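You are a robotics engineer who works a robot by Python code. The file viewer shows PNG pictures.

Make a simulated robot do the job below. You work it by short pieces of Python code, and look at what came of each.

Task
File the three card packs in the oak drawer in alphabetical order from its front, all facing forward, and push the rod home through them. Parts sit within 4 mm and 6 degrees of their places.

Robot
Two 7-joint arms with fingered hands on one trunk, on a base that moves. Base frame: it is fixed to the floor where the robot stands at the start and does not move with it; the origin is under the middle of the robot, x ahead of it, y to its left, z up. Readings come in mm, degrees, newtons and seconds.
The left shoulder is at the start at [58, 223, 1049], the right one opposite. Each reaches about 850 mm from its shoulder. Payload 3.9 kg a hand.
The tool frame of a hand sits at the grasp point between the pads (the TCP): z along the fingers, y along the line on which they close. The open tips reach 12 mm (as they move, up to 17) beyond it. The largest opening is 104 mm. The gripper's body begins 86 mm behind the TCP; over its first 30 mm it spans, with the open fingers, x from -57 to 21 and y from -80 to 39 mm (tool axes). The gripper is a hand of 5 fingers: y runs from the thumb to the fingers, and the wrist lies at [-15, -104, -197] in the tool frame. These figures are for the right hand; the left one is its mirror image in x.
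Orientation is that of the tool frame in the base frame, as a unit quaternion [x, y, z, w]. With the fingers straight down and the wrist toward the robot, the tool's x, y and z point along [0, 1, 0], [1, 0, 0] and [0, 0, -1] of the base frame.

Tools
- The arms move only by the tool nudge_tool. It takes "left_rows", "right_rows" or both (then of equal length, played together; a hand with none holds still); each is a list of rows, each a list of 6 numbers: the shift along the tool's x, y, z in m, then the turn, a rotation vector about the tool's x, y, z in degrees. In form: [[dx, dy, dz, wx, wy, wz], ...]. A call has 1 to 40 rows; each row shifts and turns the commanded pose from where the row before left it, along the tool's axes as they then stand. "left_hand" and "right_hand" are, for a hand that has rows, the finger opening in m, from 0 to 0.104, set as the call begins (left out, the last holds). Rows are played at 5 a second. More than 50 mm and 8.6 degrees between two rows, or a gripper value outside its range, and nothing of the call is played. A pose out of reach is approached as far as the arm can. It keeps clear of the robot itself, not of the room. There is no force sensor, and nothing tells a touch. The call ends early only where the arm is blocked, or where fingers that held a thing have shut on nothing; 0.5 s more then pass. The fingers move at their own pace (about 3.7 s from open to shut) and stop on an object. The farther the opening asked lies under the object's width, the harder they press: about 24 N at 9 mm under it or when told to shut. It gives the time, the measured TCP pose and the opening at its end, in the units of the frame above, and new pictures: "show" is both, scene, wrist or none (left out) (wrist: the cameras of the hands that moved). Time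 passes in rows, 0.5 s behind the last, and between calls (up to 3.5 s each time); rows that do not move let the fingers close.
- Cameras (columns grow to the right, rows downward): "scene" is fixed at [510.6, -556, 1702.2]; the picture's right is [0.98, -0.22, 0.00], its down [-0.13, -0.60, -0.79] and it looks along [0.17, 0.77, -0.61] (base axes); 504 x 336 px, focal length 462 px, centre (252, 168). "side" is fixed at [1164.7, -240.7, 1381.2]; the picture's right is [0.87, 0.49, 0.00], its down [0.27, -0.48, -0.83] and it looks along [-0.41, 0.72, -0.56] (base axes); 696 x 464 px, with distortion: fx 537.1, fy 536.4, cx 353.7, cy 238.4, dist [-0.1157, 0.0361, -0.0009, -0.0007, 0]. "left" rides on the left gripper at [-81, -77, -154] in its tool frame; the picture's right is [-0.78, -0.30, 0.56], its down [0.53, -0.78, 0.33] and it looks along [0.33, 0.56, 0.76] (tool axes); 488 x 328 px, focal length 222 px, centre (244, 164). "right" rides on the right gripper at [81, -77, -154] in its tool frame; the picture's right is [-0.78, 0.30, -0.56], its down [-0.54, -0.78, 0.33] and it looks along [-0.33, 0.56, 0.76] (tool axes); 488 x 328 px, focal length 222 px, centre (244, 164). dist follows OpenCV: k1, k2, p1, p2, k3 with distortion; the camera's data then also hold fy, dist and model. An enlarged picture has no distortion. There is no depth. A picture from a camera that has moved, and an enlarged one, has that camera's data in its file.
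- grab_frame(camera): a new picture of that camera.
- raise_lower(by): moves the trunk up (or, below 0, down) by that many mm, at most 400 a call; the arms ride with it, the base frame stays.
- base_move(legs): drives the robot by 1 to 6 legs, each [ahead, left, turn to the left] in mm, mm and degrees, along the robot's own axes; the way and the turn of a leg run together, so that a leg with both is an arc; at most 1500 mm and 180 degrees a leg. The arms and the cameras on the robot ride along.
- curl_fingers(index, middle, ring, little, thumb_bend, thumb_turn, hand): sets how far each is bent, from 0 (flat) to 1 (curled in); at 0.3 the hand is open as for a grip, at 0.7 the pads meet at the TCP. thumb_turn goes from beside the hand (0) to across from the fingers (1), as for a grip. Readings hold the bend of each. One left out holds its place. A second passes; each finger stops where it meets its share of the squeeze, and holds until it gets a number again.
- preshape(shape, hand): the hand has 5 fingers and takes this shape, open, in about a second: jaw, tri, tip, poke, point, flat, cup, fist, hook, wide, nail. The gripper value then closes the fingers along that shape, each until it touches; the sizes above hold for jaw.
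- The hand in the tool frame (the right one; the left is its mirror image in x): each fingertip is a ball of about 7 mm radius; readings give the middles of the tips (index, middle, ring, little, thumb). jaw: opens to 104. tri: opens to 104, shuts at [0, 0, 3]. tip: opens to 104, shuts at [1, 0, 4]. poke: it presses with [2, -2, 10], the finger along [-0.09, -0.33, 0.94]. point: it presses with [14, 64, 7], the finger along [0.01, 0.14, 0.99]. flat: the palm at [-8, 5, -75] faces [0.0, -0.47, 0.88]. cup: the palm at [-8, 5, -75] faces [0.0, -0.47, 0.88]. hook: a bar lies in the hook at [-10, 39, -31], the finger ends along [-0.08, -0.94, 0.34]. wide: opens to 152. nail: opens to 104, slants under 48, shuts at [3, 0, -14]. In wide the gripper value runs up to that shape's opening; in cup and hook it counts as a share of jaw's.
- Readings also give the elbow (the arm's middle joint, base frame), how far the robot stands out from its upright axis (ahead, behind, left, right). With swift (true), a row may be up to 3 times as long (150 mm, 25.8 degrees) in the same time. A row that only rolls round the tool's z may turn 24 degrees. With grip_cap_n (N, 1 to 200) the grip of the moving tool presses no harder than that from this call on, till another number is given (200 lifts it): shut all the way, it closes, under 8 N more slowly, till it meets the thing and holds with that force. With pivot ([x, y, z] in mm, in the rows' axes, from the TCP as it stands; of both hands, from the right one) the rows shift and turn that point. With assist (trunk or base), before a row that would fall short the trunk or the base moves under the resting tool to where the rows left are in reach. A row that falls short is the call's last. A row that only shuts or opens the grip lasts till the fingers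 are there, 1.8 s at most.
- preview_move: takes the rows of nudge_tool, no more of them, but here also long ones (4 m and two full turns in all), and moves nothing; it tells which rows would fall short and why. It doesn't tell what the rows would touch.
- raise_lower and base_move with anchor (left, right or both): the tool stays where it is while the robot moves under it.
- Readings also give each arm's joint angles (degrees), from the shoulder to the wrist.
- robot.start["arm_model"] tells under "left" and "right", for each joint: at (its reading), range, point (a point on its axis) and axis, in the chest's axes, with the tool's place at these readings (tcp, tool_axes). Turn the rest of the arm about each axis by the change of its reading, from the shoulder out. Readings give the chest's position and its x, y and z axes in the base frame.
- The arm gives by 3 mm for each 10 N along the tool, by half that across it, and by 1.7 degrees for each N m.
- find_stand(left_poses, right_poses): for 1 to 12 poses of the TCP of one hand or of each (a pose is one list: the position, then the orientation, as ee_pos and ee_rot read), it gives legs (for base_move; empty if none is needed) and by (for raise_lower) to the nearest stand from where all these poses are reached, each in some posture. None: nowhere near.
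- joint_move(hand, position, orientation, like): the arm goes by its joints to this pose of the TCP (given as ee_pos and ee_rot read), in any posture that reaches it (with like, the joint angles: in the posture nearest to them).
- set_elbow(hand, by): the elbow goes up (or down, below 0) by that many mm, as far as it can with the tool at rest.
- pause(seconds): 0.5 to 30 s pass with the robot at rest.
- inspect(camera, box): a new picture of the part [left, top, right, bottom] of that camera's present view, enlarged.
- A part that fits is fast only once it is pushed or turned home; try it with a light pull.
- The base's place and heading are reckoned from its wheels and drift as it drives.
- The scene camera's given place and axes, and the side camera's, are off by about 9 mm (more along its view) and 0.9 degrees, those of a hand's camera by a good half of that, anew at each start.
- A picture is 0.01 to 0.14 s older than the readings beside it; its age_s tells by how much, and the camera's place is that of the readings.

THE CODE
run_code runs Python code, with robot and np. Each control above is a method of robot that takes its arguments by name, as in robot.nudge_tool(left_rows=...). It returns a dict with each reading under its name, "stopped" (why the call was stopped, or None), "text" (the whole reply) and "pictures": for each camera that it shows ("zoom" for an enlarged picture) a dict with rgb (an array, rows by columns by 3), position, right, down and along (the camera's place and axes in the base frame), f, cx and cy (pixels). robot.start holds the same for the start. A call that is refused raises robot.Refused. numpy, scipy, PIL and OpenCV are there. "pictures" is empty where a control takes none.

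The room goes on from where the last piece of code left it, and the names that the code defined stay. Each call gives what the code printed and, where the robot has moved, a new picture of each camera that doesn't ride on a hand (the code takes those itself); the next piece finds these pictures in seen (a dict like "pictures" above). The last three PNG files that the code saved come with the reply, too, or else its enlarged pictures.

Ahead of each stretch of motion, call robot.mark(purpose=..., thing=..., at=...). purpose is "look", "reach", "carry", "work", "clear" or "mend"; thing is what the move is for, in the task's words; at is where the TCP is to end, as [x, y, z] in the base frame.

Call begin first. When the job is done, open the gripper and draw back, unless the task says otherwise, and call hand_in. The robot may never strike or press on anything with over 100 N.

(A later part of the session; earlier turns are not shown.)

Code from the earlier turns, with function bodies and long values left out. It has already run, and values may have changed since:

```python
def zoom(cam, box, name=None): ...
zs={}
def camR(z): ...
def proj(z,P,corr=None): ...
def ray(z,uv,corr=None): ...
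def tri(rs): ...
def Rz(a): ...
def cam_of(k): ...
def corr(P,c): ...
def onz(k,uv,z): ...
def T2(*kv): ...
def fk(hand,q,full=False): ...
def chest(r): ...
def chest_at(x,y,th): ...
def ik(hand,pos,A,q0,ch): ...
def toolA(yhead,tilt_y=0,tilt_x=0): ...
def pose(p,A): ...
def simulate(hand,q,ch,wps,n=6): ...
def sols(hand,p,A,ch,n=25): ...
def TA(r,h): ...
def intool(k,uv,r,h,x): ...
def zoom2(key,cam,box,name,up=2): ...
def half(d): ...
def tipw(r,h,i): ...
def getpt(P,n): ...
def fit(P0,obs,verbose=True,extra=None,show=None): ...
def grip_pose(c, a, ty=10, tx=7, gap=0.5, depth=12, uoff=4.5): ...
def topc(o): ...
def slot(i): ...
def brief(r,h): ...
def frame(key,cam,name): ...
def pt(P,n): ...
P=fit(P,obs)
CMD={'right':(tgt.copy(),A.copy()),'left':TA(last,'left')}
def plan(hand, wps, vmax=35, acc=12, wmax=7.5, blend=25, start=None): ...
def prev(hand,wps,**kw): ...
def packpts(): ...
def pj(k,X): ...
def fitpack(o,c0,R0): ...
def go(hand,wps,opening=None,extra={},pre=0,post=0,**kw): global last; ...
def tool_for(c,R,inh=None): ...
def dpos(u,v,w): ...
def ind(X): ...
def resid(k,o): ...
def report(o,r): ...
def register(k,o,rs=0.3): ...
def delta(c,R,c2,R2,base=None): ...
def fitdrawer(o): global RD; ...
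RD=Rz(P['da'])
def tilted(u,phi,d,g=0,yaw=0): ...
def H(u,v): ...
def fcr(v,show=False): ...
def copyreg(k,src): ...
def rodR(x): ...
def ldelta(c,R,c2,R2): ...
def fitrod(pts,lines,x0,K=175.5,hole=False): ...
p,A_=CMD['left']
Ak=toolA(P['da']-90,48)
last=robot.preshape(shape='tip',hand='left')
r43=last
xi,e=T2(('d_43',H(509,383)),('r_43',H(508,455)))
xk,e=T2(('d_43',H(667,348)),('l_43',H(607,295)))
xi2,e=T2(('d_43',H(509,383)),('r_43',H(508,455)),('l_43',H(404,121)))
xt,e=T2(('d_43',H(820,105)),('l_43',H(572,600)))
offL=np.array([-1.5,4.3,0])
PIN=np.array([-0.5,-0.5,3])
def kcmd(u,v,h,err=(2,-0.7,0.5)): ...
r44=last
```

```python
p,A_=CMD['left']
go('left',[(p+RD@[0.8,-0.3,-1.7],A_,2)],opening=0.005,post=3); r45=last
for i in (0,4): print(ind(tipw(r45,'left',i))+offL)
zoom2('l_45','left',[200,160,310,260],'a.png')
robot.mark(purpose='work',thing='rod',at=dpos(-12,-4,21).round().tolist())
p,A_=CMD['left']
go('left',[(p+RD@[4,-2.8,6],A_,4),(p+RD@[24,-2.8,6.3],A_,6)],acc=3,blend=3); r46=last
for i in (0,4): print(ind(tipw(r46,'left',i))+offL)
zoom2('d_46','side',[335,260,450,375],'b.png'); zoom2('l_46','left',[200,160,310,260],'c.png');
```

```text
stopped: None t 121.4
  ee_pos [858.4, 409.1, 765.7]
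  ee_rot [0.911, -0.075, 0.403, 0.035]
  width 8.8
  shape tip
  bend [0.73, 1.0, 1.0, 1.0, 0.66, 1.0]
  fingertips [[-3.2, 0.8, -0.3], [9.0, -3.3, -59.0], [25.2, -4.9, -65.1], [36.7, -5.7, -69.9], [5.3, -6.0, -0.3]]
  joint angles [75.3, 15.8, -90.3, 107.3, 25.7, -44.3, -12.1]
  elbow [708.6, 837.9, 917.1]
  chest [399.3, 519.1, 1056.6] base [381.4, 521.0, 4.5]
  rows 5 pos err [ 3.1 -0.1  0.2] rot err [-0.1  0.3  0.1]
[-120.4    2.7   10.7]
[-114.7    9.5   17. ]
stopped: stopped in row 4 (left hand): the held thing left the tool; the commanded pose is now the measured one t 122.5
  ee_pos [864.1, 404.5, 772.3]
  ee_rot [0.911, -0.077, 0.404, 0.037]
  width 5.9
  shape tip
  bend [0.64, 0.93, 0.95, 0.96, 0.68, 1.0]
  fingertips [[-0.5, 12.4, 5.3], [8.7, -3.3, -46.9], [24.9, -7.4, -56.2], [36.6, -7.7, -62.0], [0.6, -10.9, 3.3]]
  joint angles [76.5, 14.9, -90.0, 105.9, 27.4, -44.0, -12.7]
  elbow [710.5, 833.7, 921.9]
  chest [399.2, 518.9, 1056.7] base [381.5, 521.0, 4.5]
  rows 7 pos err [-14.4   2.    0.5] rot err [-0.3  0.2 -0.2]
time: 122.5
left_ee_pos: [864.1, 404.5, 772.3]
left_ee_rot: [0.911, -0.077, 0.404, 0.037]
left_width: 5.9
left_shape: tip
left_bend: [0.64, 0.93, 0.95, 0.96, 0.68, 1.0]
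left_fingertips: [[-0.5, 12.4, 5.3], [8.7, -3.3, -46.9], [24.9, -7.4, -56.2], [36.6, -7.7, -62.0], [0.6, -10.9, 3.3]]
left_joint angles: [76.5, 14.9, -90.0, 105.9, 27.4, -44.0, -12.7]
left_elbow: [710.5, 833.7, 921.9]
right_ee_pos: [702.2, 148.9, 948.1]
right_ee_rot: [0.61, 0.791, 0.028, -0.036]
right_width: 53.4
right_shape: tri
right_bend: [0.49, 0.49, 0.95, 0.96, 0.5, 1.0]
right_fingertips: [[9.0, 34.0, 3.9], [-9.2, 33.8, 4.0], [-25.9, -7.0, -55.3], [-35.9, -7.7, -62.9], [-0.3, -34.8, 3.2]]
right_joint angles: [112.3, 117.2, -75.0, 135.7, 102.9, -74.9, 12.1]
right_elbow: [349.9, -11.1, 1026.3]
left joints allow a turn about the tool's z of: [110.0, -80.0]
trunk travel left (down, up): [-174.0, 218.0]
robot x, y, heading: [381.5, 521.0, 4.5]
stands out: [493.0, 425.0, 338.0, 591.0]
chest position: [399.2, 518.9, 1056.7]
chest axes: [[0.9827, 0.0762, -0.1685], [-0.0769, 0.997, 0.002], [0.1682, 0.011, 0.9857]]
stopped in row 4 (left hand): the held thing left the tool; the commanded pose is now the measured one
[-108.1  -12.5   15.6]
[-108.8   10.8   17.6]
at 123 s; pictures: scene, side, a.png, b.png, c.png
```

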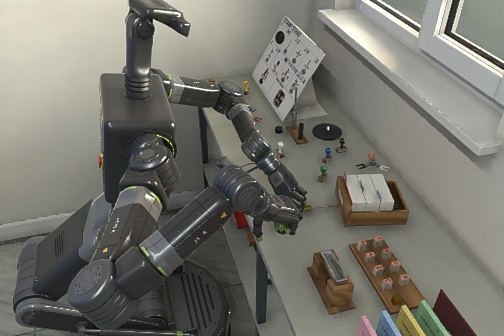

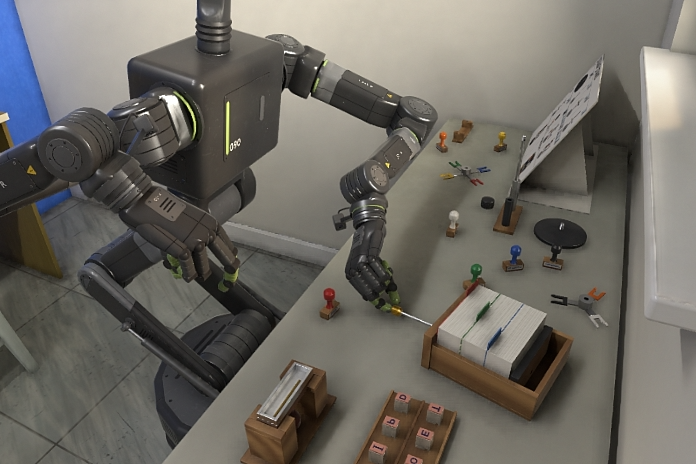

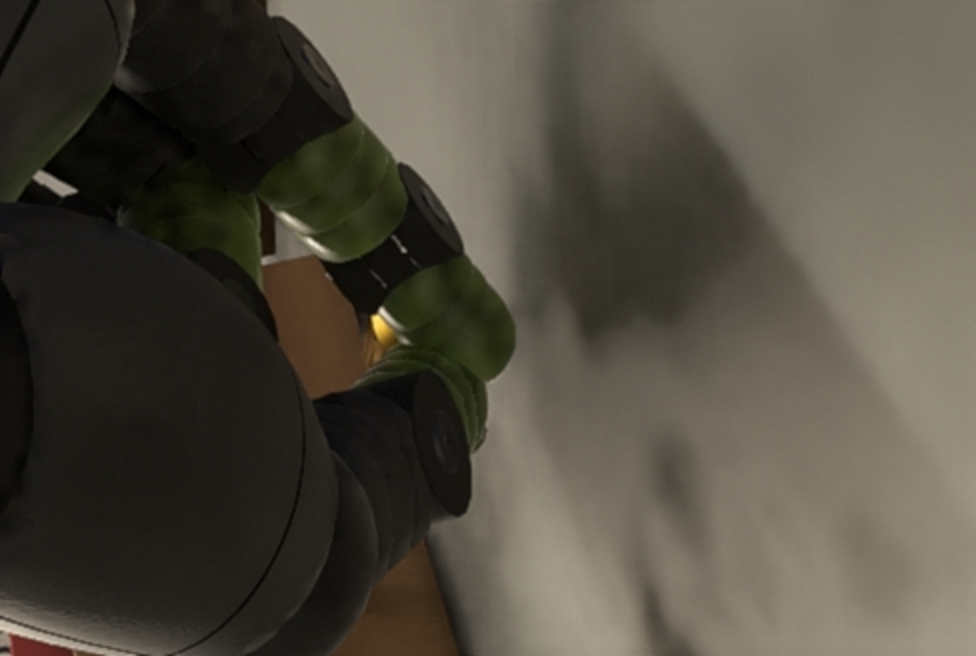

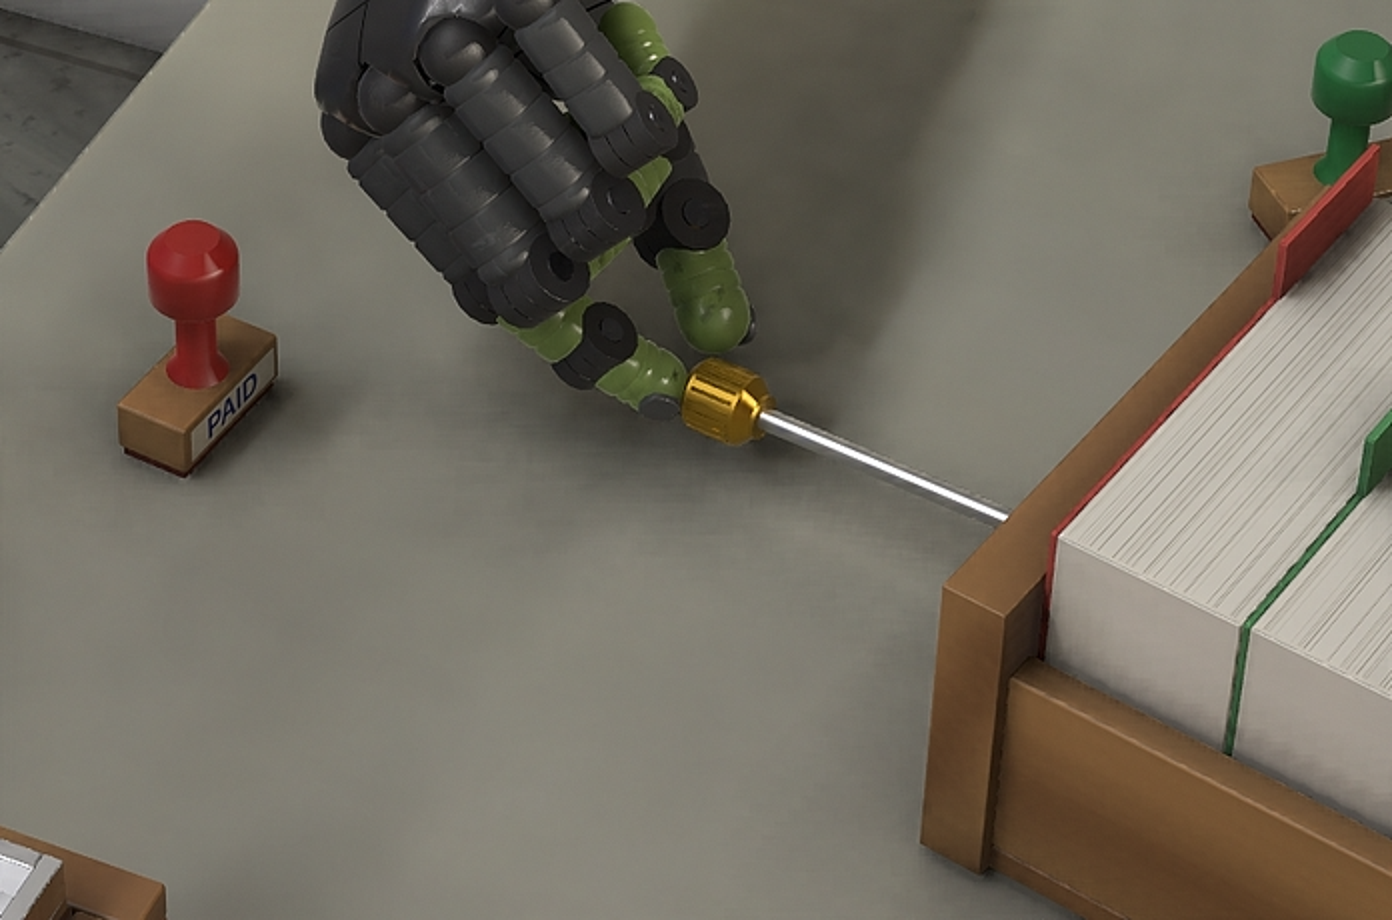

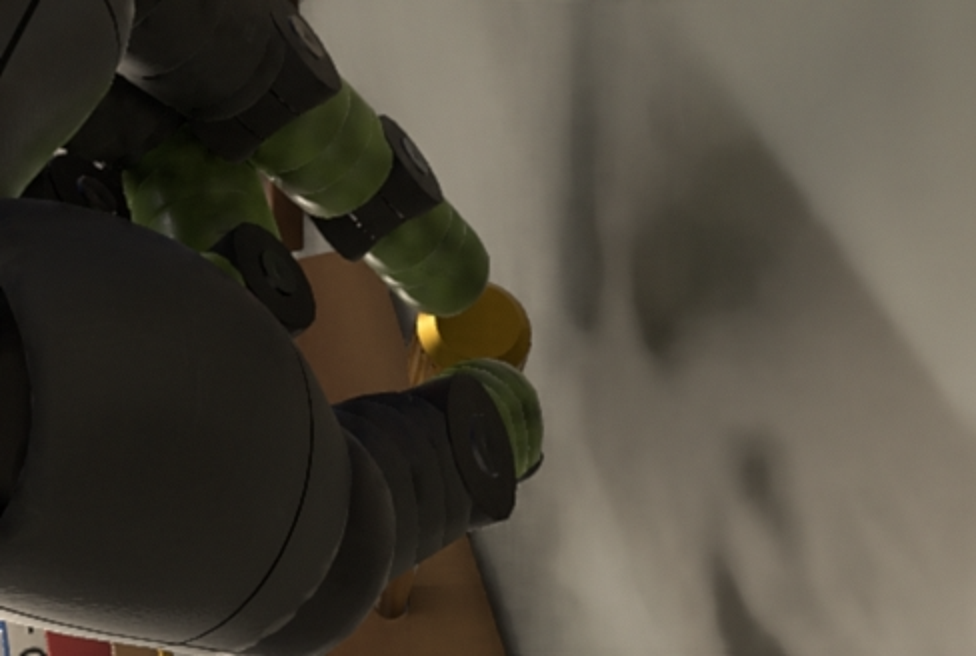

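```python
CMD['left']=TA(r46,'left')
zoom2('r_46','right',[80,10,225,110],'a.png'); zoom2('s_46','scene',[292,168,412,232],'b.png'); zoom2('l_46b','left',[190,170,300,300],'c.png');
```

```text
at 123 s; pictures: a.png, b.png, c.png
```

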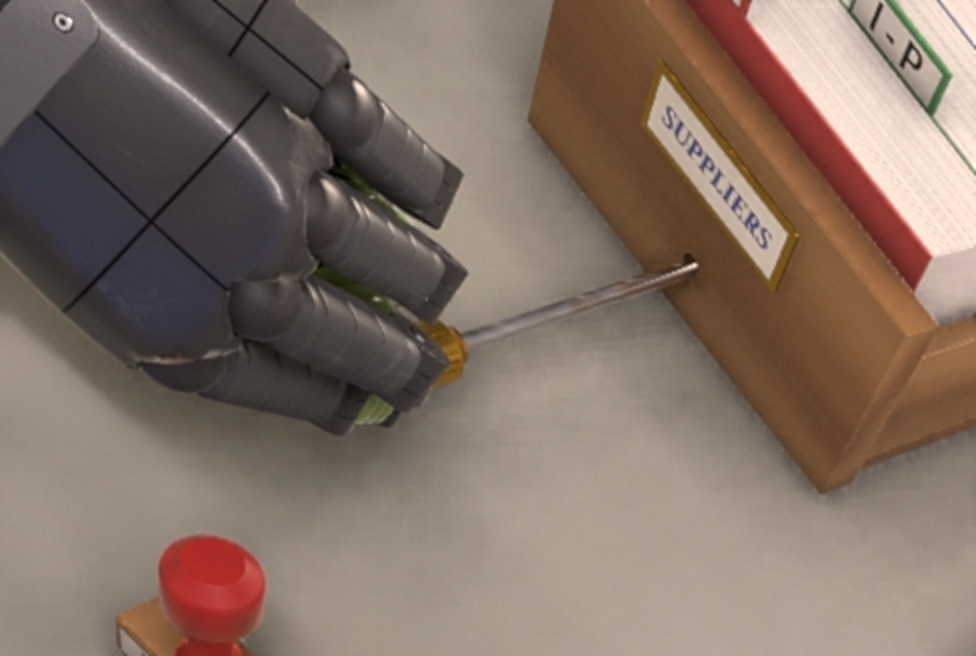

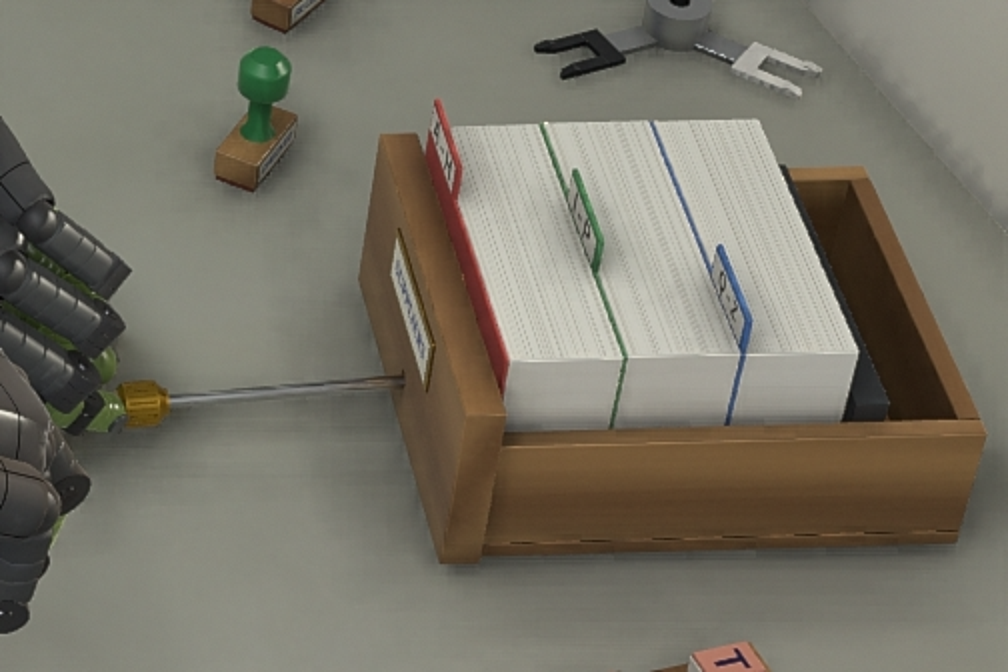

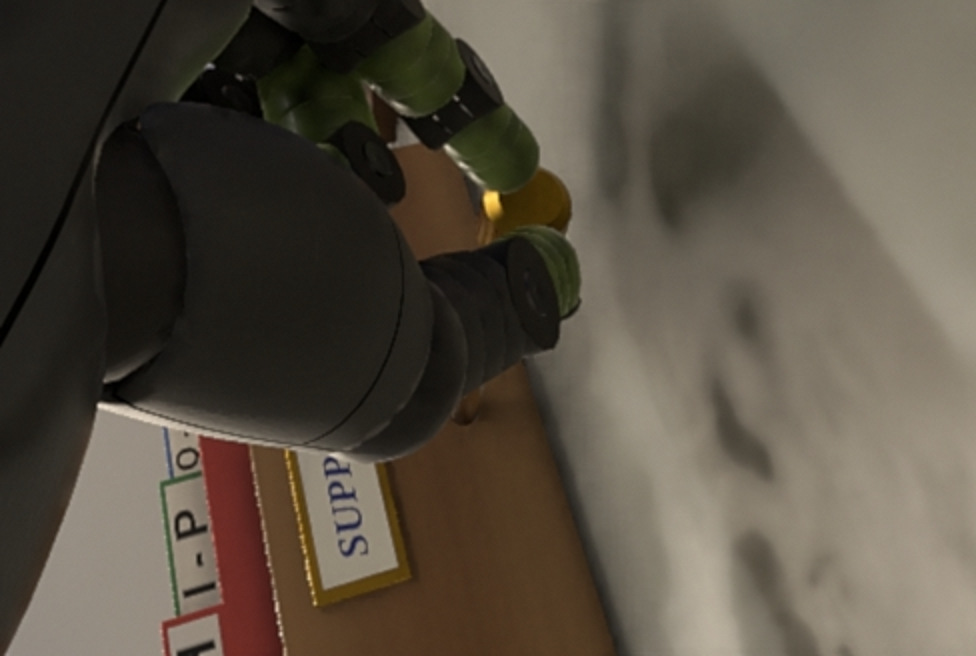

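```python
copyreg('r_46','r_39b')
register('l_46b',half({'p_holeo':(464,415)})); copyreg('l_46','l_46b')
xk,e=T2(('d_46',H(724,402)),('s_46',H(140,403)),('l_46',H(472,346))); print('knob',ind(xk),e)
xk,e=T2(('d_46',H(724,402)),('s_46',H(140,403))); print('knob2',ind(xk),e)
xi,e=T2(('d_46',H(656,382)),('l_46',H(440,266))); print('index',ind(xi),e,ind(xi)-ind(tipw(r46,'left',0)))
xt,e=T2(('d_46',H(712,318)),('l_46',H(485,415))); print('thumb',ind(xt),e,ind(xt)-ind(tipw(r46,'left',4)))
```

```text
offset [ 1.1  4.5 -1.7  0.   0.   0.1] res [0. 0.]
knob [-95.1  -6.1  14.2] [0.27616404210977563, 1.121191352347746, 1.1995047615350376]
knob2 [-94.6  -6.9  15.8] [0.2905486362313037, 0.29054863623098715]
index [-108.6  -13.2   17.8] [0.3158136548809829, 0.3158136548810785] [-2.   3.6  2.2]
thumb [-110.2    9.6   19.2] [0.7705075000871171, 0.7705075000868842] [-2.9  3.1  1.6]
at 123 s; pictures: none, as the robot has not moved
```

```python
now=np.array([-109.4,-1.8,18.5]); p0=CMD['left'][0]-RD@[2,-0.7,0.7]
def kc(u,v,h): return p0+RD@(np.array([u,v,h])-now)
robot.mark(purpose='work',thing='rod',at=kc(-23,0,18).round().tolist())
go('left',[(kc(-107,-3.5,14.2),Ak,3),(kc(-96,0.3,15),Ak,4),(kc(-66,0,17),Ak,6)],acc=3,blend=2); r47=last
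zoom2('s_47','scene',[292,168,412,232],'a.png'); zoom2('d_47','side',[335,260,450,375],'b.png'); zoom2('l_47','left',[190,170,300,300],'c.png');
```

```text
stopped: None t 125.5
  ee_pos [904.7, 399.4, 771.8]
  ee_rot [0.911, -0.076, 0.404, 0.036]
  width 3.6
  shape tip
  bend [0.66, 0.93, 0.95, 0.96, 0.67, 1.0]
  fingertips [[-0.8, 9.8, 4.8], [8.7, -3.3, -46.9], [24.9, -7.4, -56.2], [36.6, -7.7, -62.0], [0.6, -10.9, 3.3]]
  joint angles [79.4, 12.8, -90.8, 96.9, 33.6, -37.7, -17.2]
  elbow [719.2, 824.0, 937.1]
  chest [399.2, 518.9, 1056.7] base [381.4, 521.0, 4.5]
  rows 12 pos err [-0.6 -0.6  1.7] rot err [-0.2  0.2 -0. ]
at 126 s; pictures: scene, side, a.png, b.png, c.png
```

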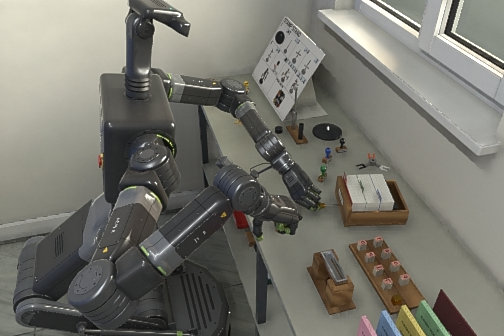

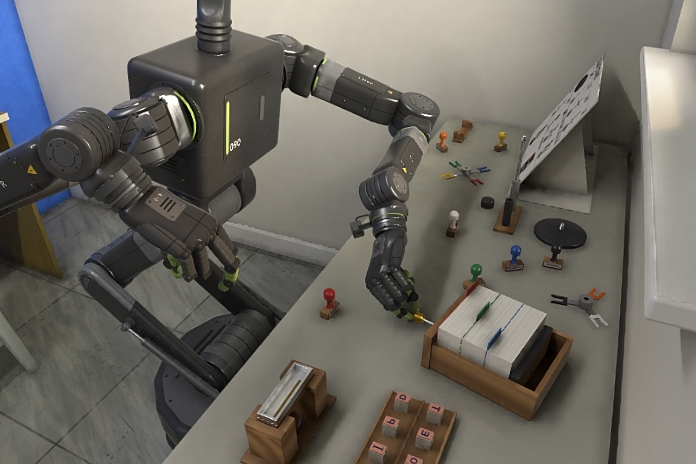

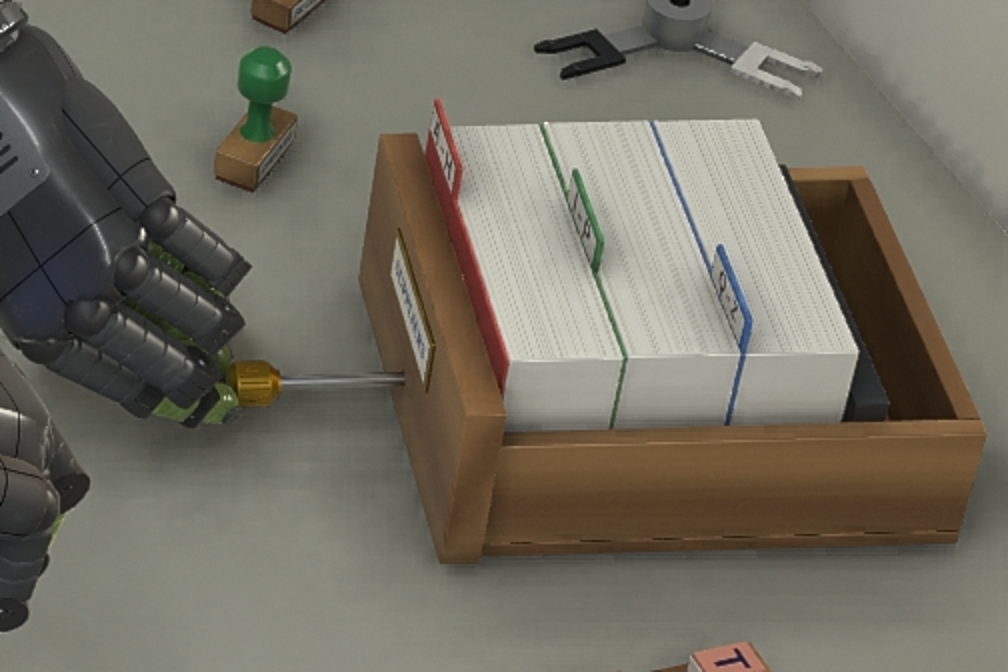

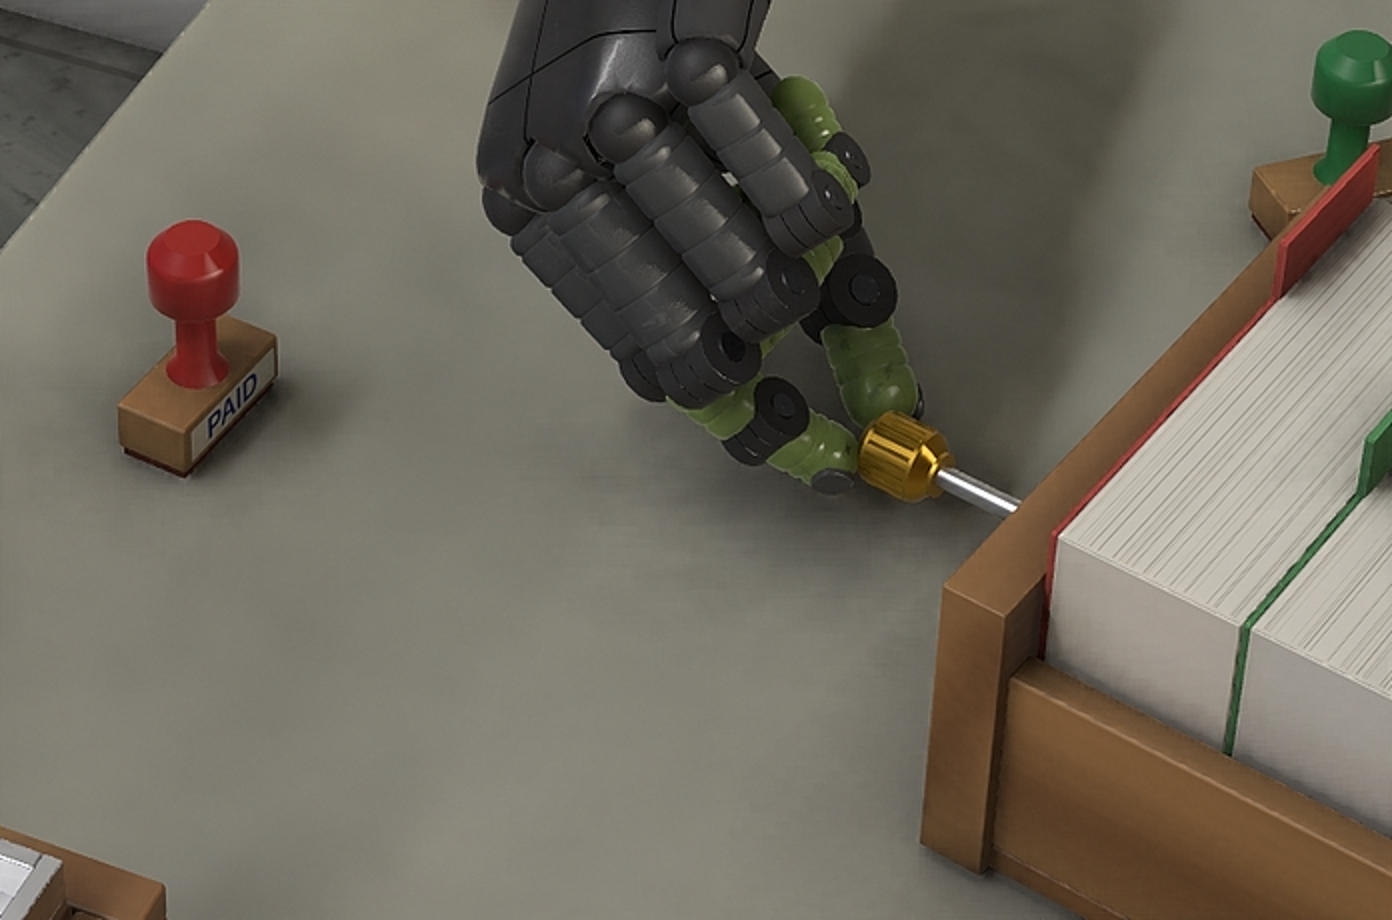

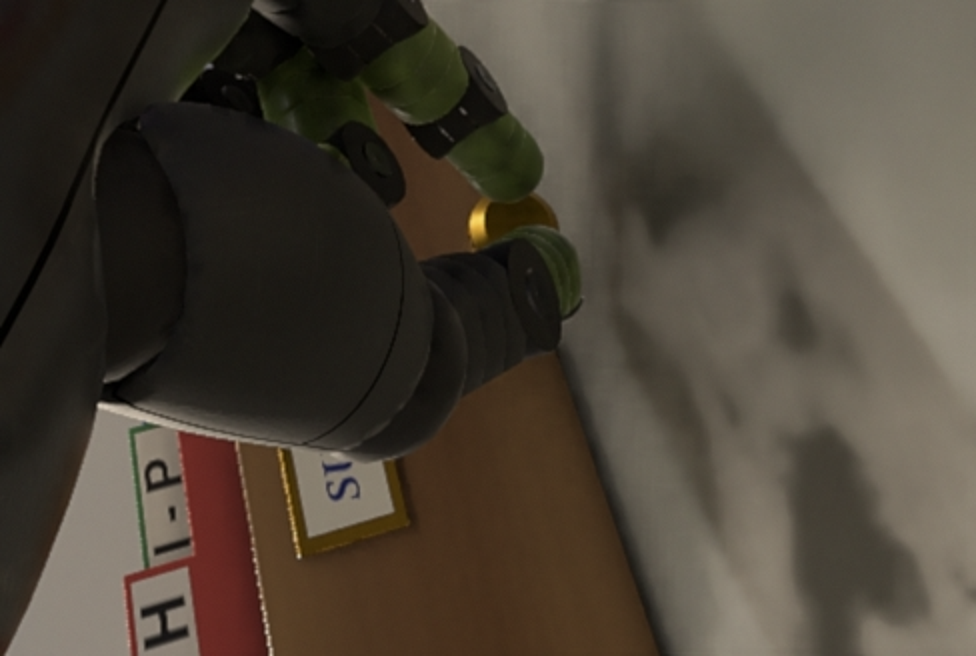

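```python
xk,e=T2(('d_47',H(900,456)),('s_47',H(251,383))); print('knob',ind(xk),e, 'collar',ind(T2(('d_47',H(940,476)),('s_47',H(281,382)))[0]))
go('left',[(kc(-31,0,17.3),Ak,4.5)],acc=3); r48=last
zoom2('s_48','scene',[292,168,412,232],'a.png'); zoom2('r_48','right',[130,10,225,90],'b.png'); zoom2('l_48','left',[190,170,300,300],'c.png');
```

```text
knob [-54.2  -0.   17.7] [0.2554496215326091, 0.25544962153263207] collar [-43.8  -1.   18.5]
stopped: None t 127.7
  ee_pos [939.6, 394.6, 772.0]
  ee_rot [0.911, -0.076, 0.404, 0.036]
  width 7.5
  shape tip
  bend [0.68, 0.93, 0.95, 0.96, 0.67, 1.0]
  fingertips [[-1.2, 9.1, 4.0], [8.7, -3.3, -46.9], [24.9, -7.4, -56.2], [36.6, -7.7, -62.0], [0.6, -10.9, 3.3]]
  joint angles [82.2, 10.2, -92.2, 88.8, 40.1, -32.6, -21.8]
  elbow [727.2, 808.8, 951.8]
  chest [399.4, 518.7, 1056.6] base [381.4, 521.0, 4.5]
  rows 10 pos err [-0.2  0.4  1.6] rot err [-0.2  0.2 -0. ]
at 128 s; pictures: scene, side, a.png, b.png, c.png
```

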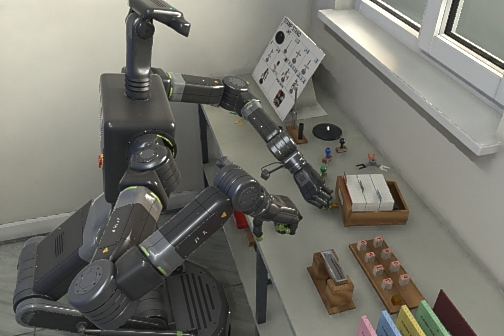

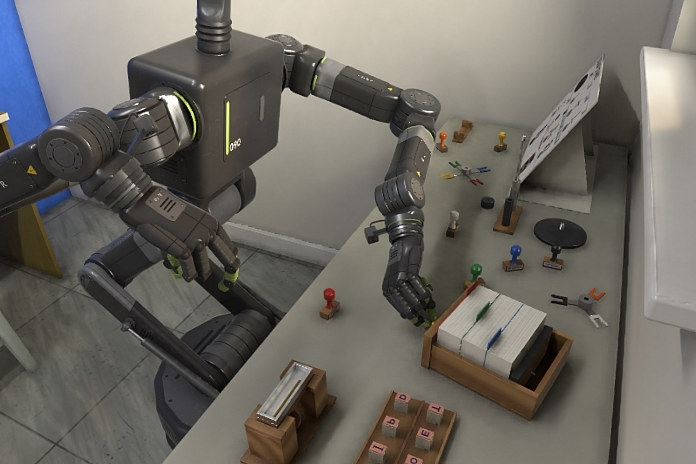

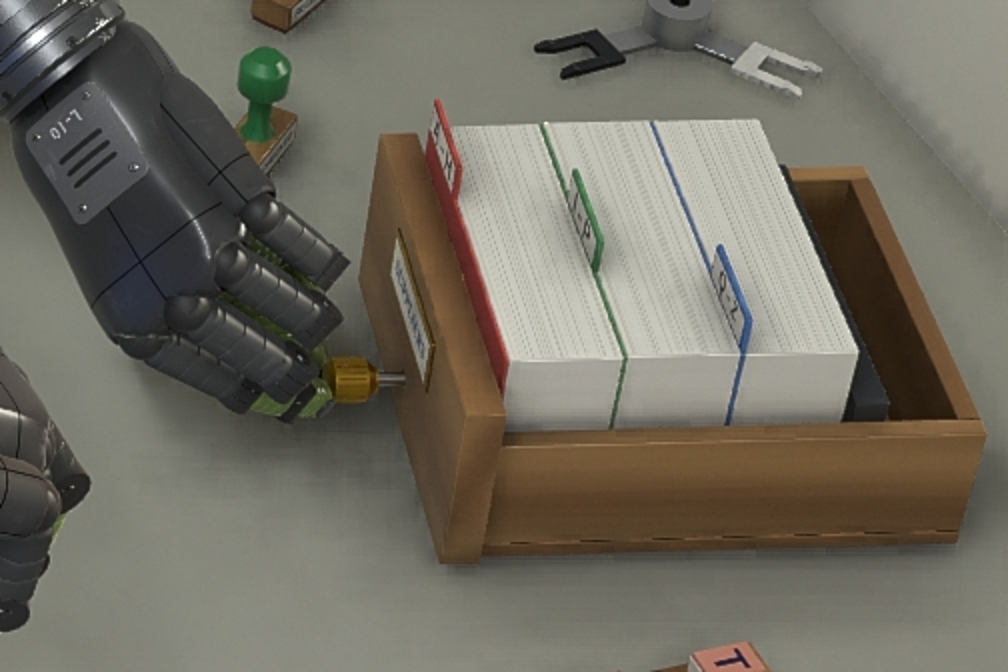

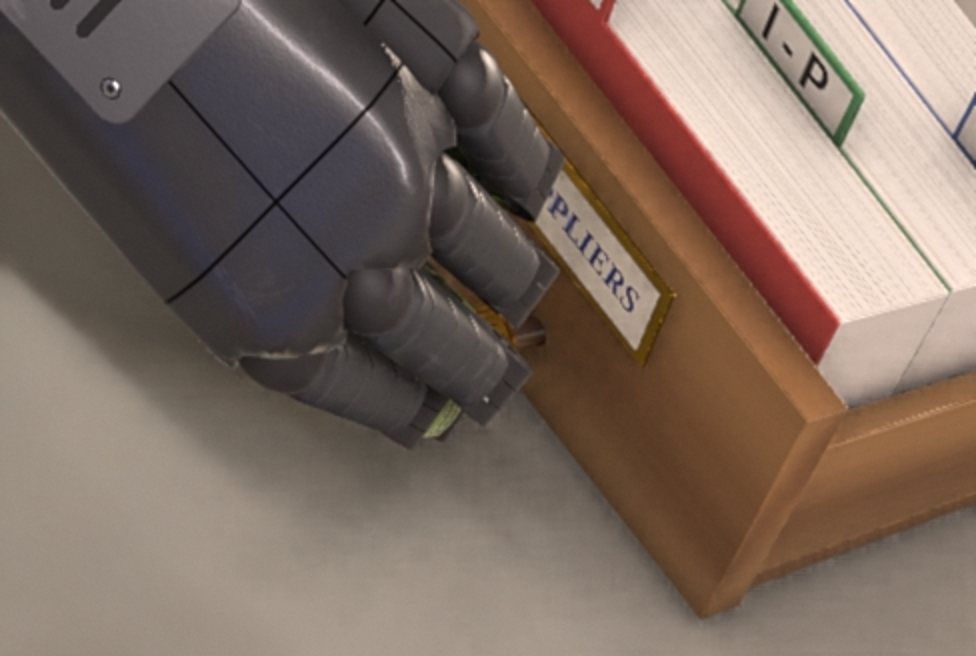

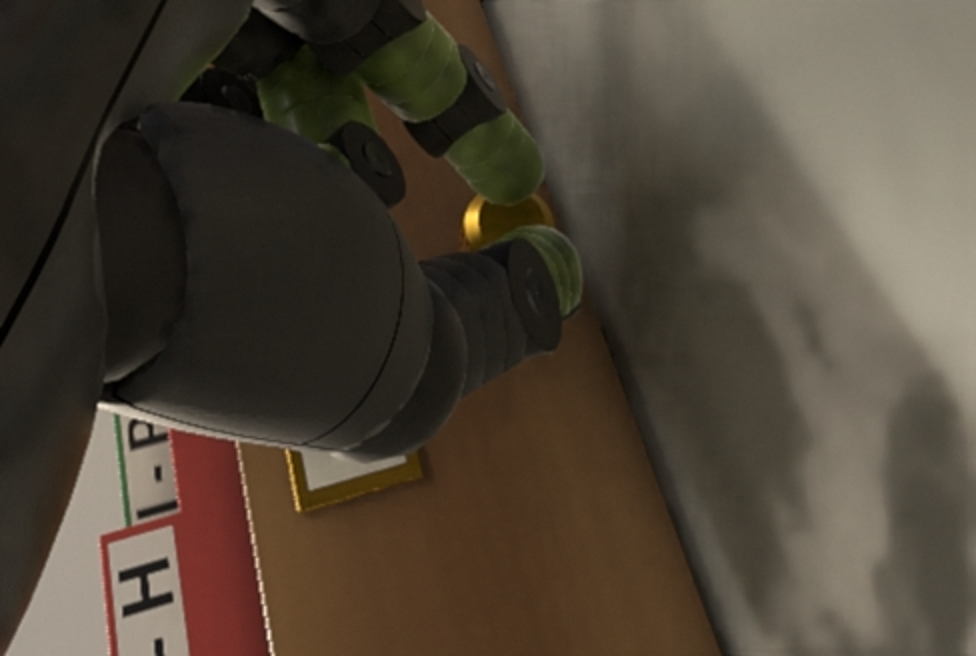

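```python
go('left',[(kc(-18.5,0,17.8),Ak,2.5)],acc=2,post=1); r49=last
zoom2('s_49','scene',[292,168,412,232],'a.png'); zoom2('s_49b','scene',[322,190,362,217],'b.png'); zoom2('d_49','side',[425,280,575,420],'c.png');
```

```text
stopped: None t 129.3
  ee_pos [949.8, 391.8, 772.5]
  ee_rot [0.911, -0.078, 0.403, 0.037]
  width 4.1
  shape tip
  bend [0.67, 0.93, 0.95, 0.96, 0.67, 1.0]
  fingertips [[-1.2, 9.1, 4.0], [8.7, -3.3, -46.9], [24.9, -7.4, -56.2], [36.6, -7.7, -62.0], [0.6, -10.9, 3.3]]
  joint angles [83.3, 9.2, -92.9, 85.9, 43.0, -30.8, -23.8]
  elbow [731.8, 804.3, 958.8]
  chest [398.2, 520.4, 1055.7] base [381.4, 521.0, 4.5]
  rows 7 pos err [-2.4 -0.3  1.6] rot err [-0.2  0.3 -0.3]
at 129 s; pictures: scene, side, a.png, b.png, c.png
```

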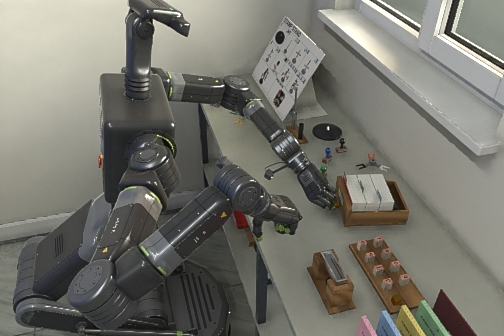

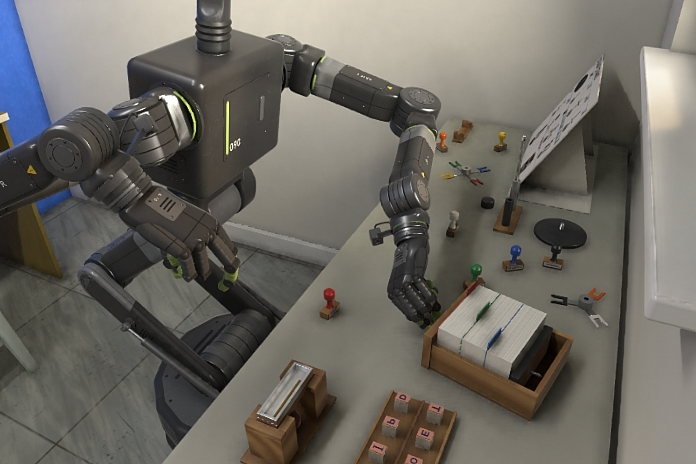

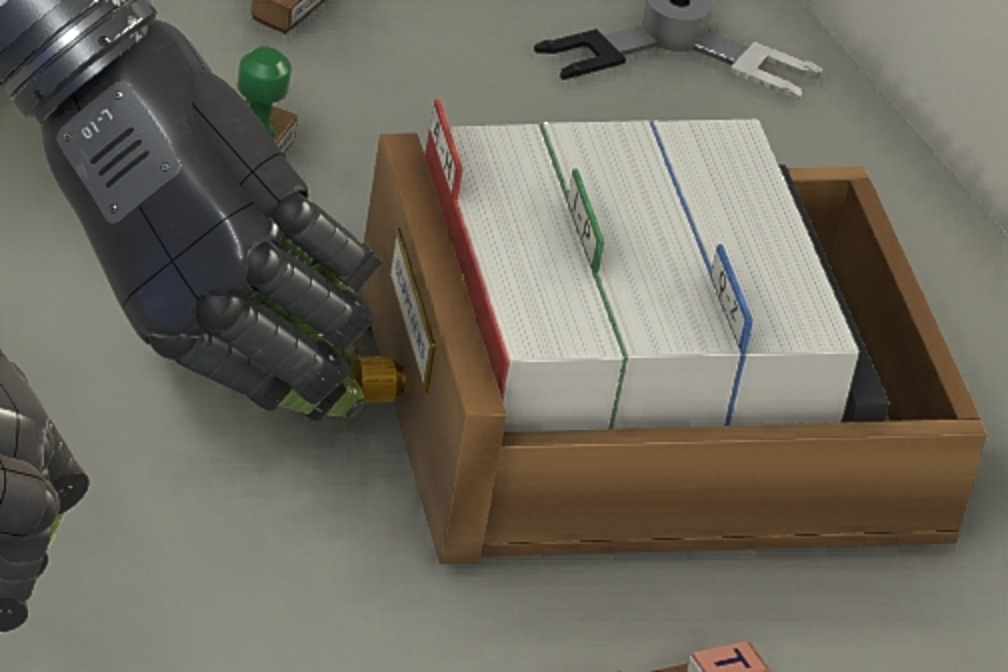

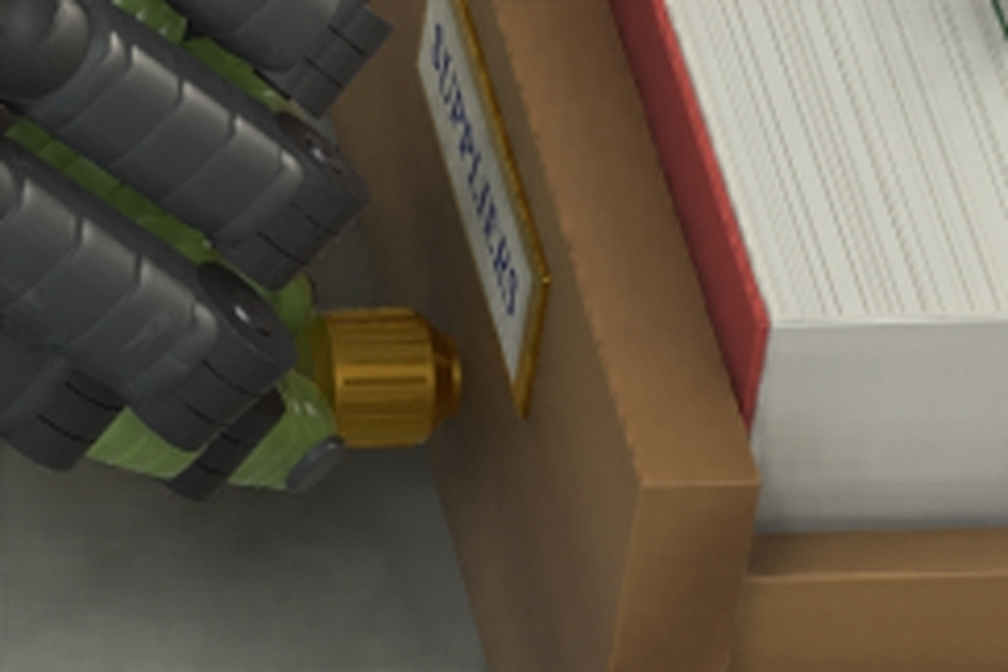

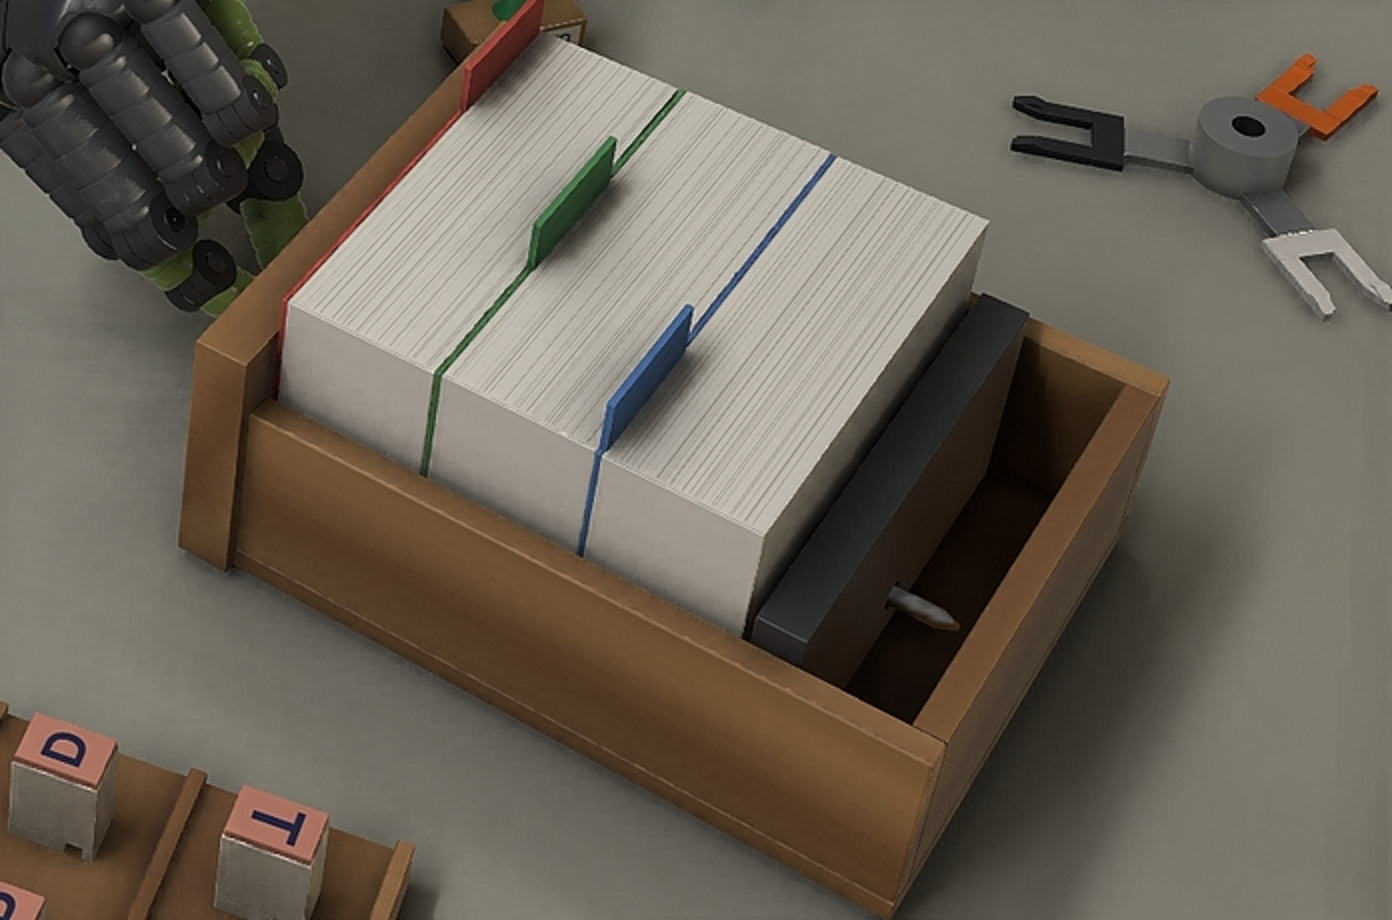

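```python
def u_on_axis(k,uv):
    p,d=ray(zs[k],H(*uv),corr(P,cam_of(k))); x,e=tri([(p,d),(dpos(0,0,18.2),RD[:,0])]); return ind(x).round(2).tolist(),round(e[0],2)
print('collar',u_on_axis('s_49b',(456,378)),'knob centre',u_on_axis('s_49b',(372,378)),'tip',u_on_axis('d_49',(958,627)))
print('before: collar',u_on_axis('s_48',(378,380)),'hole',u_on_axis('s_48',(403,380)))
print(fitdrawer({'d_49':half({'p_tno':(197,342),'p_tni':(246,366),'p_bno':(178,545),'p_bni':(228,570),'f_ff':(982,293),'f_fr':(1029,314),'f_nf':(758,617),'f_nr':(807,642)})}))
for n,o in {'red':{'tnf':(283,300),'tnr':(435,374),'tfr':(680,89)},'green':{'tnf':(436,375),'tnr':(595,452),'tfr':(830,153)},'blue':{'tnf':(597,453),'tnr':(764,536),'tfr':(990,221)}}.items():
    print(n,{k:ind(onz('d_49',H(*uv),P['z0']+81.7)).round(1).tolist() for k,uv in o.items()})
zoom2('r_49','right',[165,35,205,65],'a.png');
```

```text
collar ([0.36, -0.2, 17.99], 0.29) knob centre ([-9.77, -0.1, 18.09], 0.15) tip ([163.41, -0.15, 18.06], 0.21)
before: collar ([-8.97, -0.12, 18.07], 0.18) hole ([-0.04, -0.2, 17.98], 0.3)
drawer [973.22, 390.23, -9.52] res [-0.  -0.5  0.1 -0.2  0.3  0.6 -0.3  0.7  0.3 -0.1  0.1 -0.4 -0.3  0.
 -0.2  0. ]
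[973.2 390.2  -9.5]
red {'tnf': [14.9, -63.0, 81.7], 'tnr': [54.4, -62.8, 81.7], 'tfr': [53.9, 63.1, 81.7]}
green {'tnf': [54.8, -63.0, 81.7], 'tnr': [93.9, -62.7, 81.7], 'tfr': [93.4, 62.9, 81.7]}
blue {'tnf': [94.4, -62.7, 81.7], 'tnr': [133.6, -62.9, 81.7], 'tfr': [133.5, 62.8, 81.7]}
at 129 s; pictures: a.png
```

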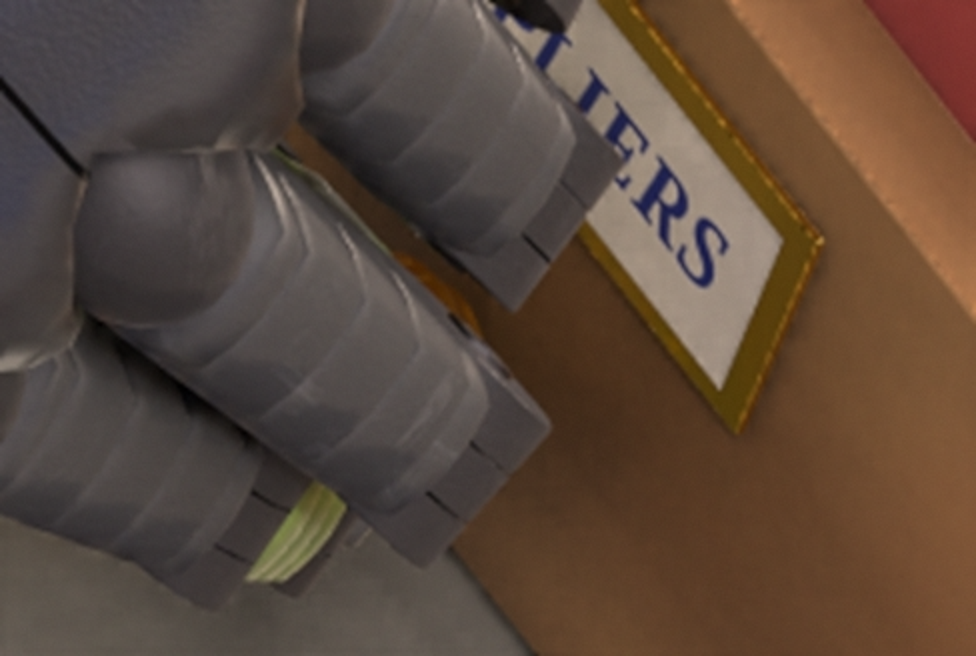

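```python
robot.mark(purpose='work',thing='rod (light check pull)',at=kc(-13,0,17.3).round().tolist())
go('left',[(kc(-19.5,0,17.5),Ak,1)],opening=0.024,post=1,extra={'grip_cap_n':4})
go('left',[(kc(-9.8,0,17.3),Ak,4)],acc=3); r50=last
zoom2('s_50','scene',[322,190,362,217],'b.png'); zoom2('l_50','left',[200,160,310,260],'c.png');
```

```text
stopped: None t 130.4
  ee_pos [950.6, 394.8, 772.5]
  ee_rot [0.911, -0.076, 0.405, 0.036]
  width 28.0
  shape tip
  bend [0.6, 0.93, 0.95, 0.96, 0.6, 1.0]
  fingertips [[0.0, 20.2, 4.3], [8.7, -3.3, -46.9], [24.9, -7.4, -56.2], [36.6, -7.7, -62.0], [0.1, -19.7, 2.9]]
  joint angles [83.2, 9.3, -92.8, 85.9, 42.7, -30.8, -23.6]
  elbow [730.2, 803.4, 955.8]
  chest [401.1, 519.1, 1055.9] base [381.5, 521.0, 4.5]
  rows 3 pos err [-0.6  2.6  1.9] rot err [-0.2  0.1  0. ]
stopped: None t 131.5
  ee_pos [961.2, 389.9, 772.2]
  ee_rot [0.911, -0.076, 0.405, 0.036]
  width 28.0
  shape tip
  bend [0.6, 0.93, 0.95, 0.96, 0.6, 1.0]
  fingertips [[0.0, 20.2, 4.3], [8.7, -3.3, -46.9], [24.9, -7.4, -56.2], [36.6, -7.7, -62.0], [0.1, -19.7, 2.9]]
  joint angles [84.1, 8.1, -93.5, 83.0, 45.3, -29.2, -25.4]
  elbow [732.1, 795.8, 963.1]
  chest [401.1, 519.1, 1056.0] base [381.4, 521.0, 4.5]
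  rows 4 pos err [ 0.5 -0.7  1.8] rot err [-0.2  0.1  0. ]
at 132 s; pictures: scene, side, b.png, c.png
```

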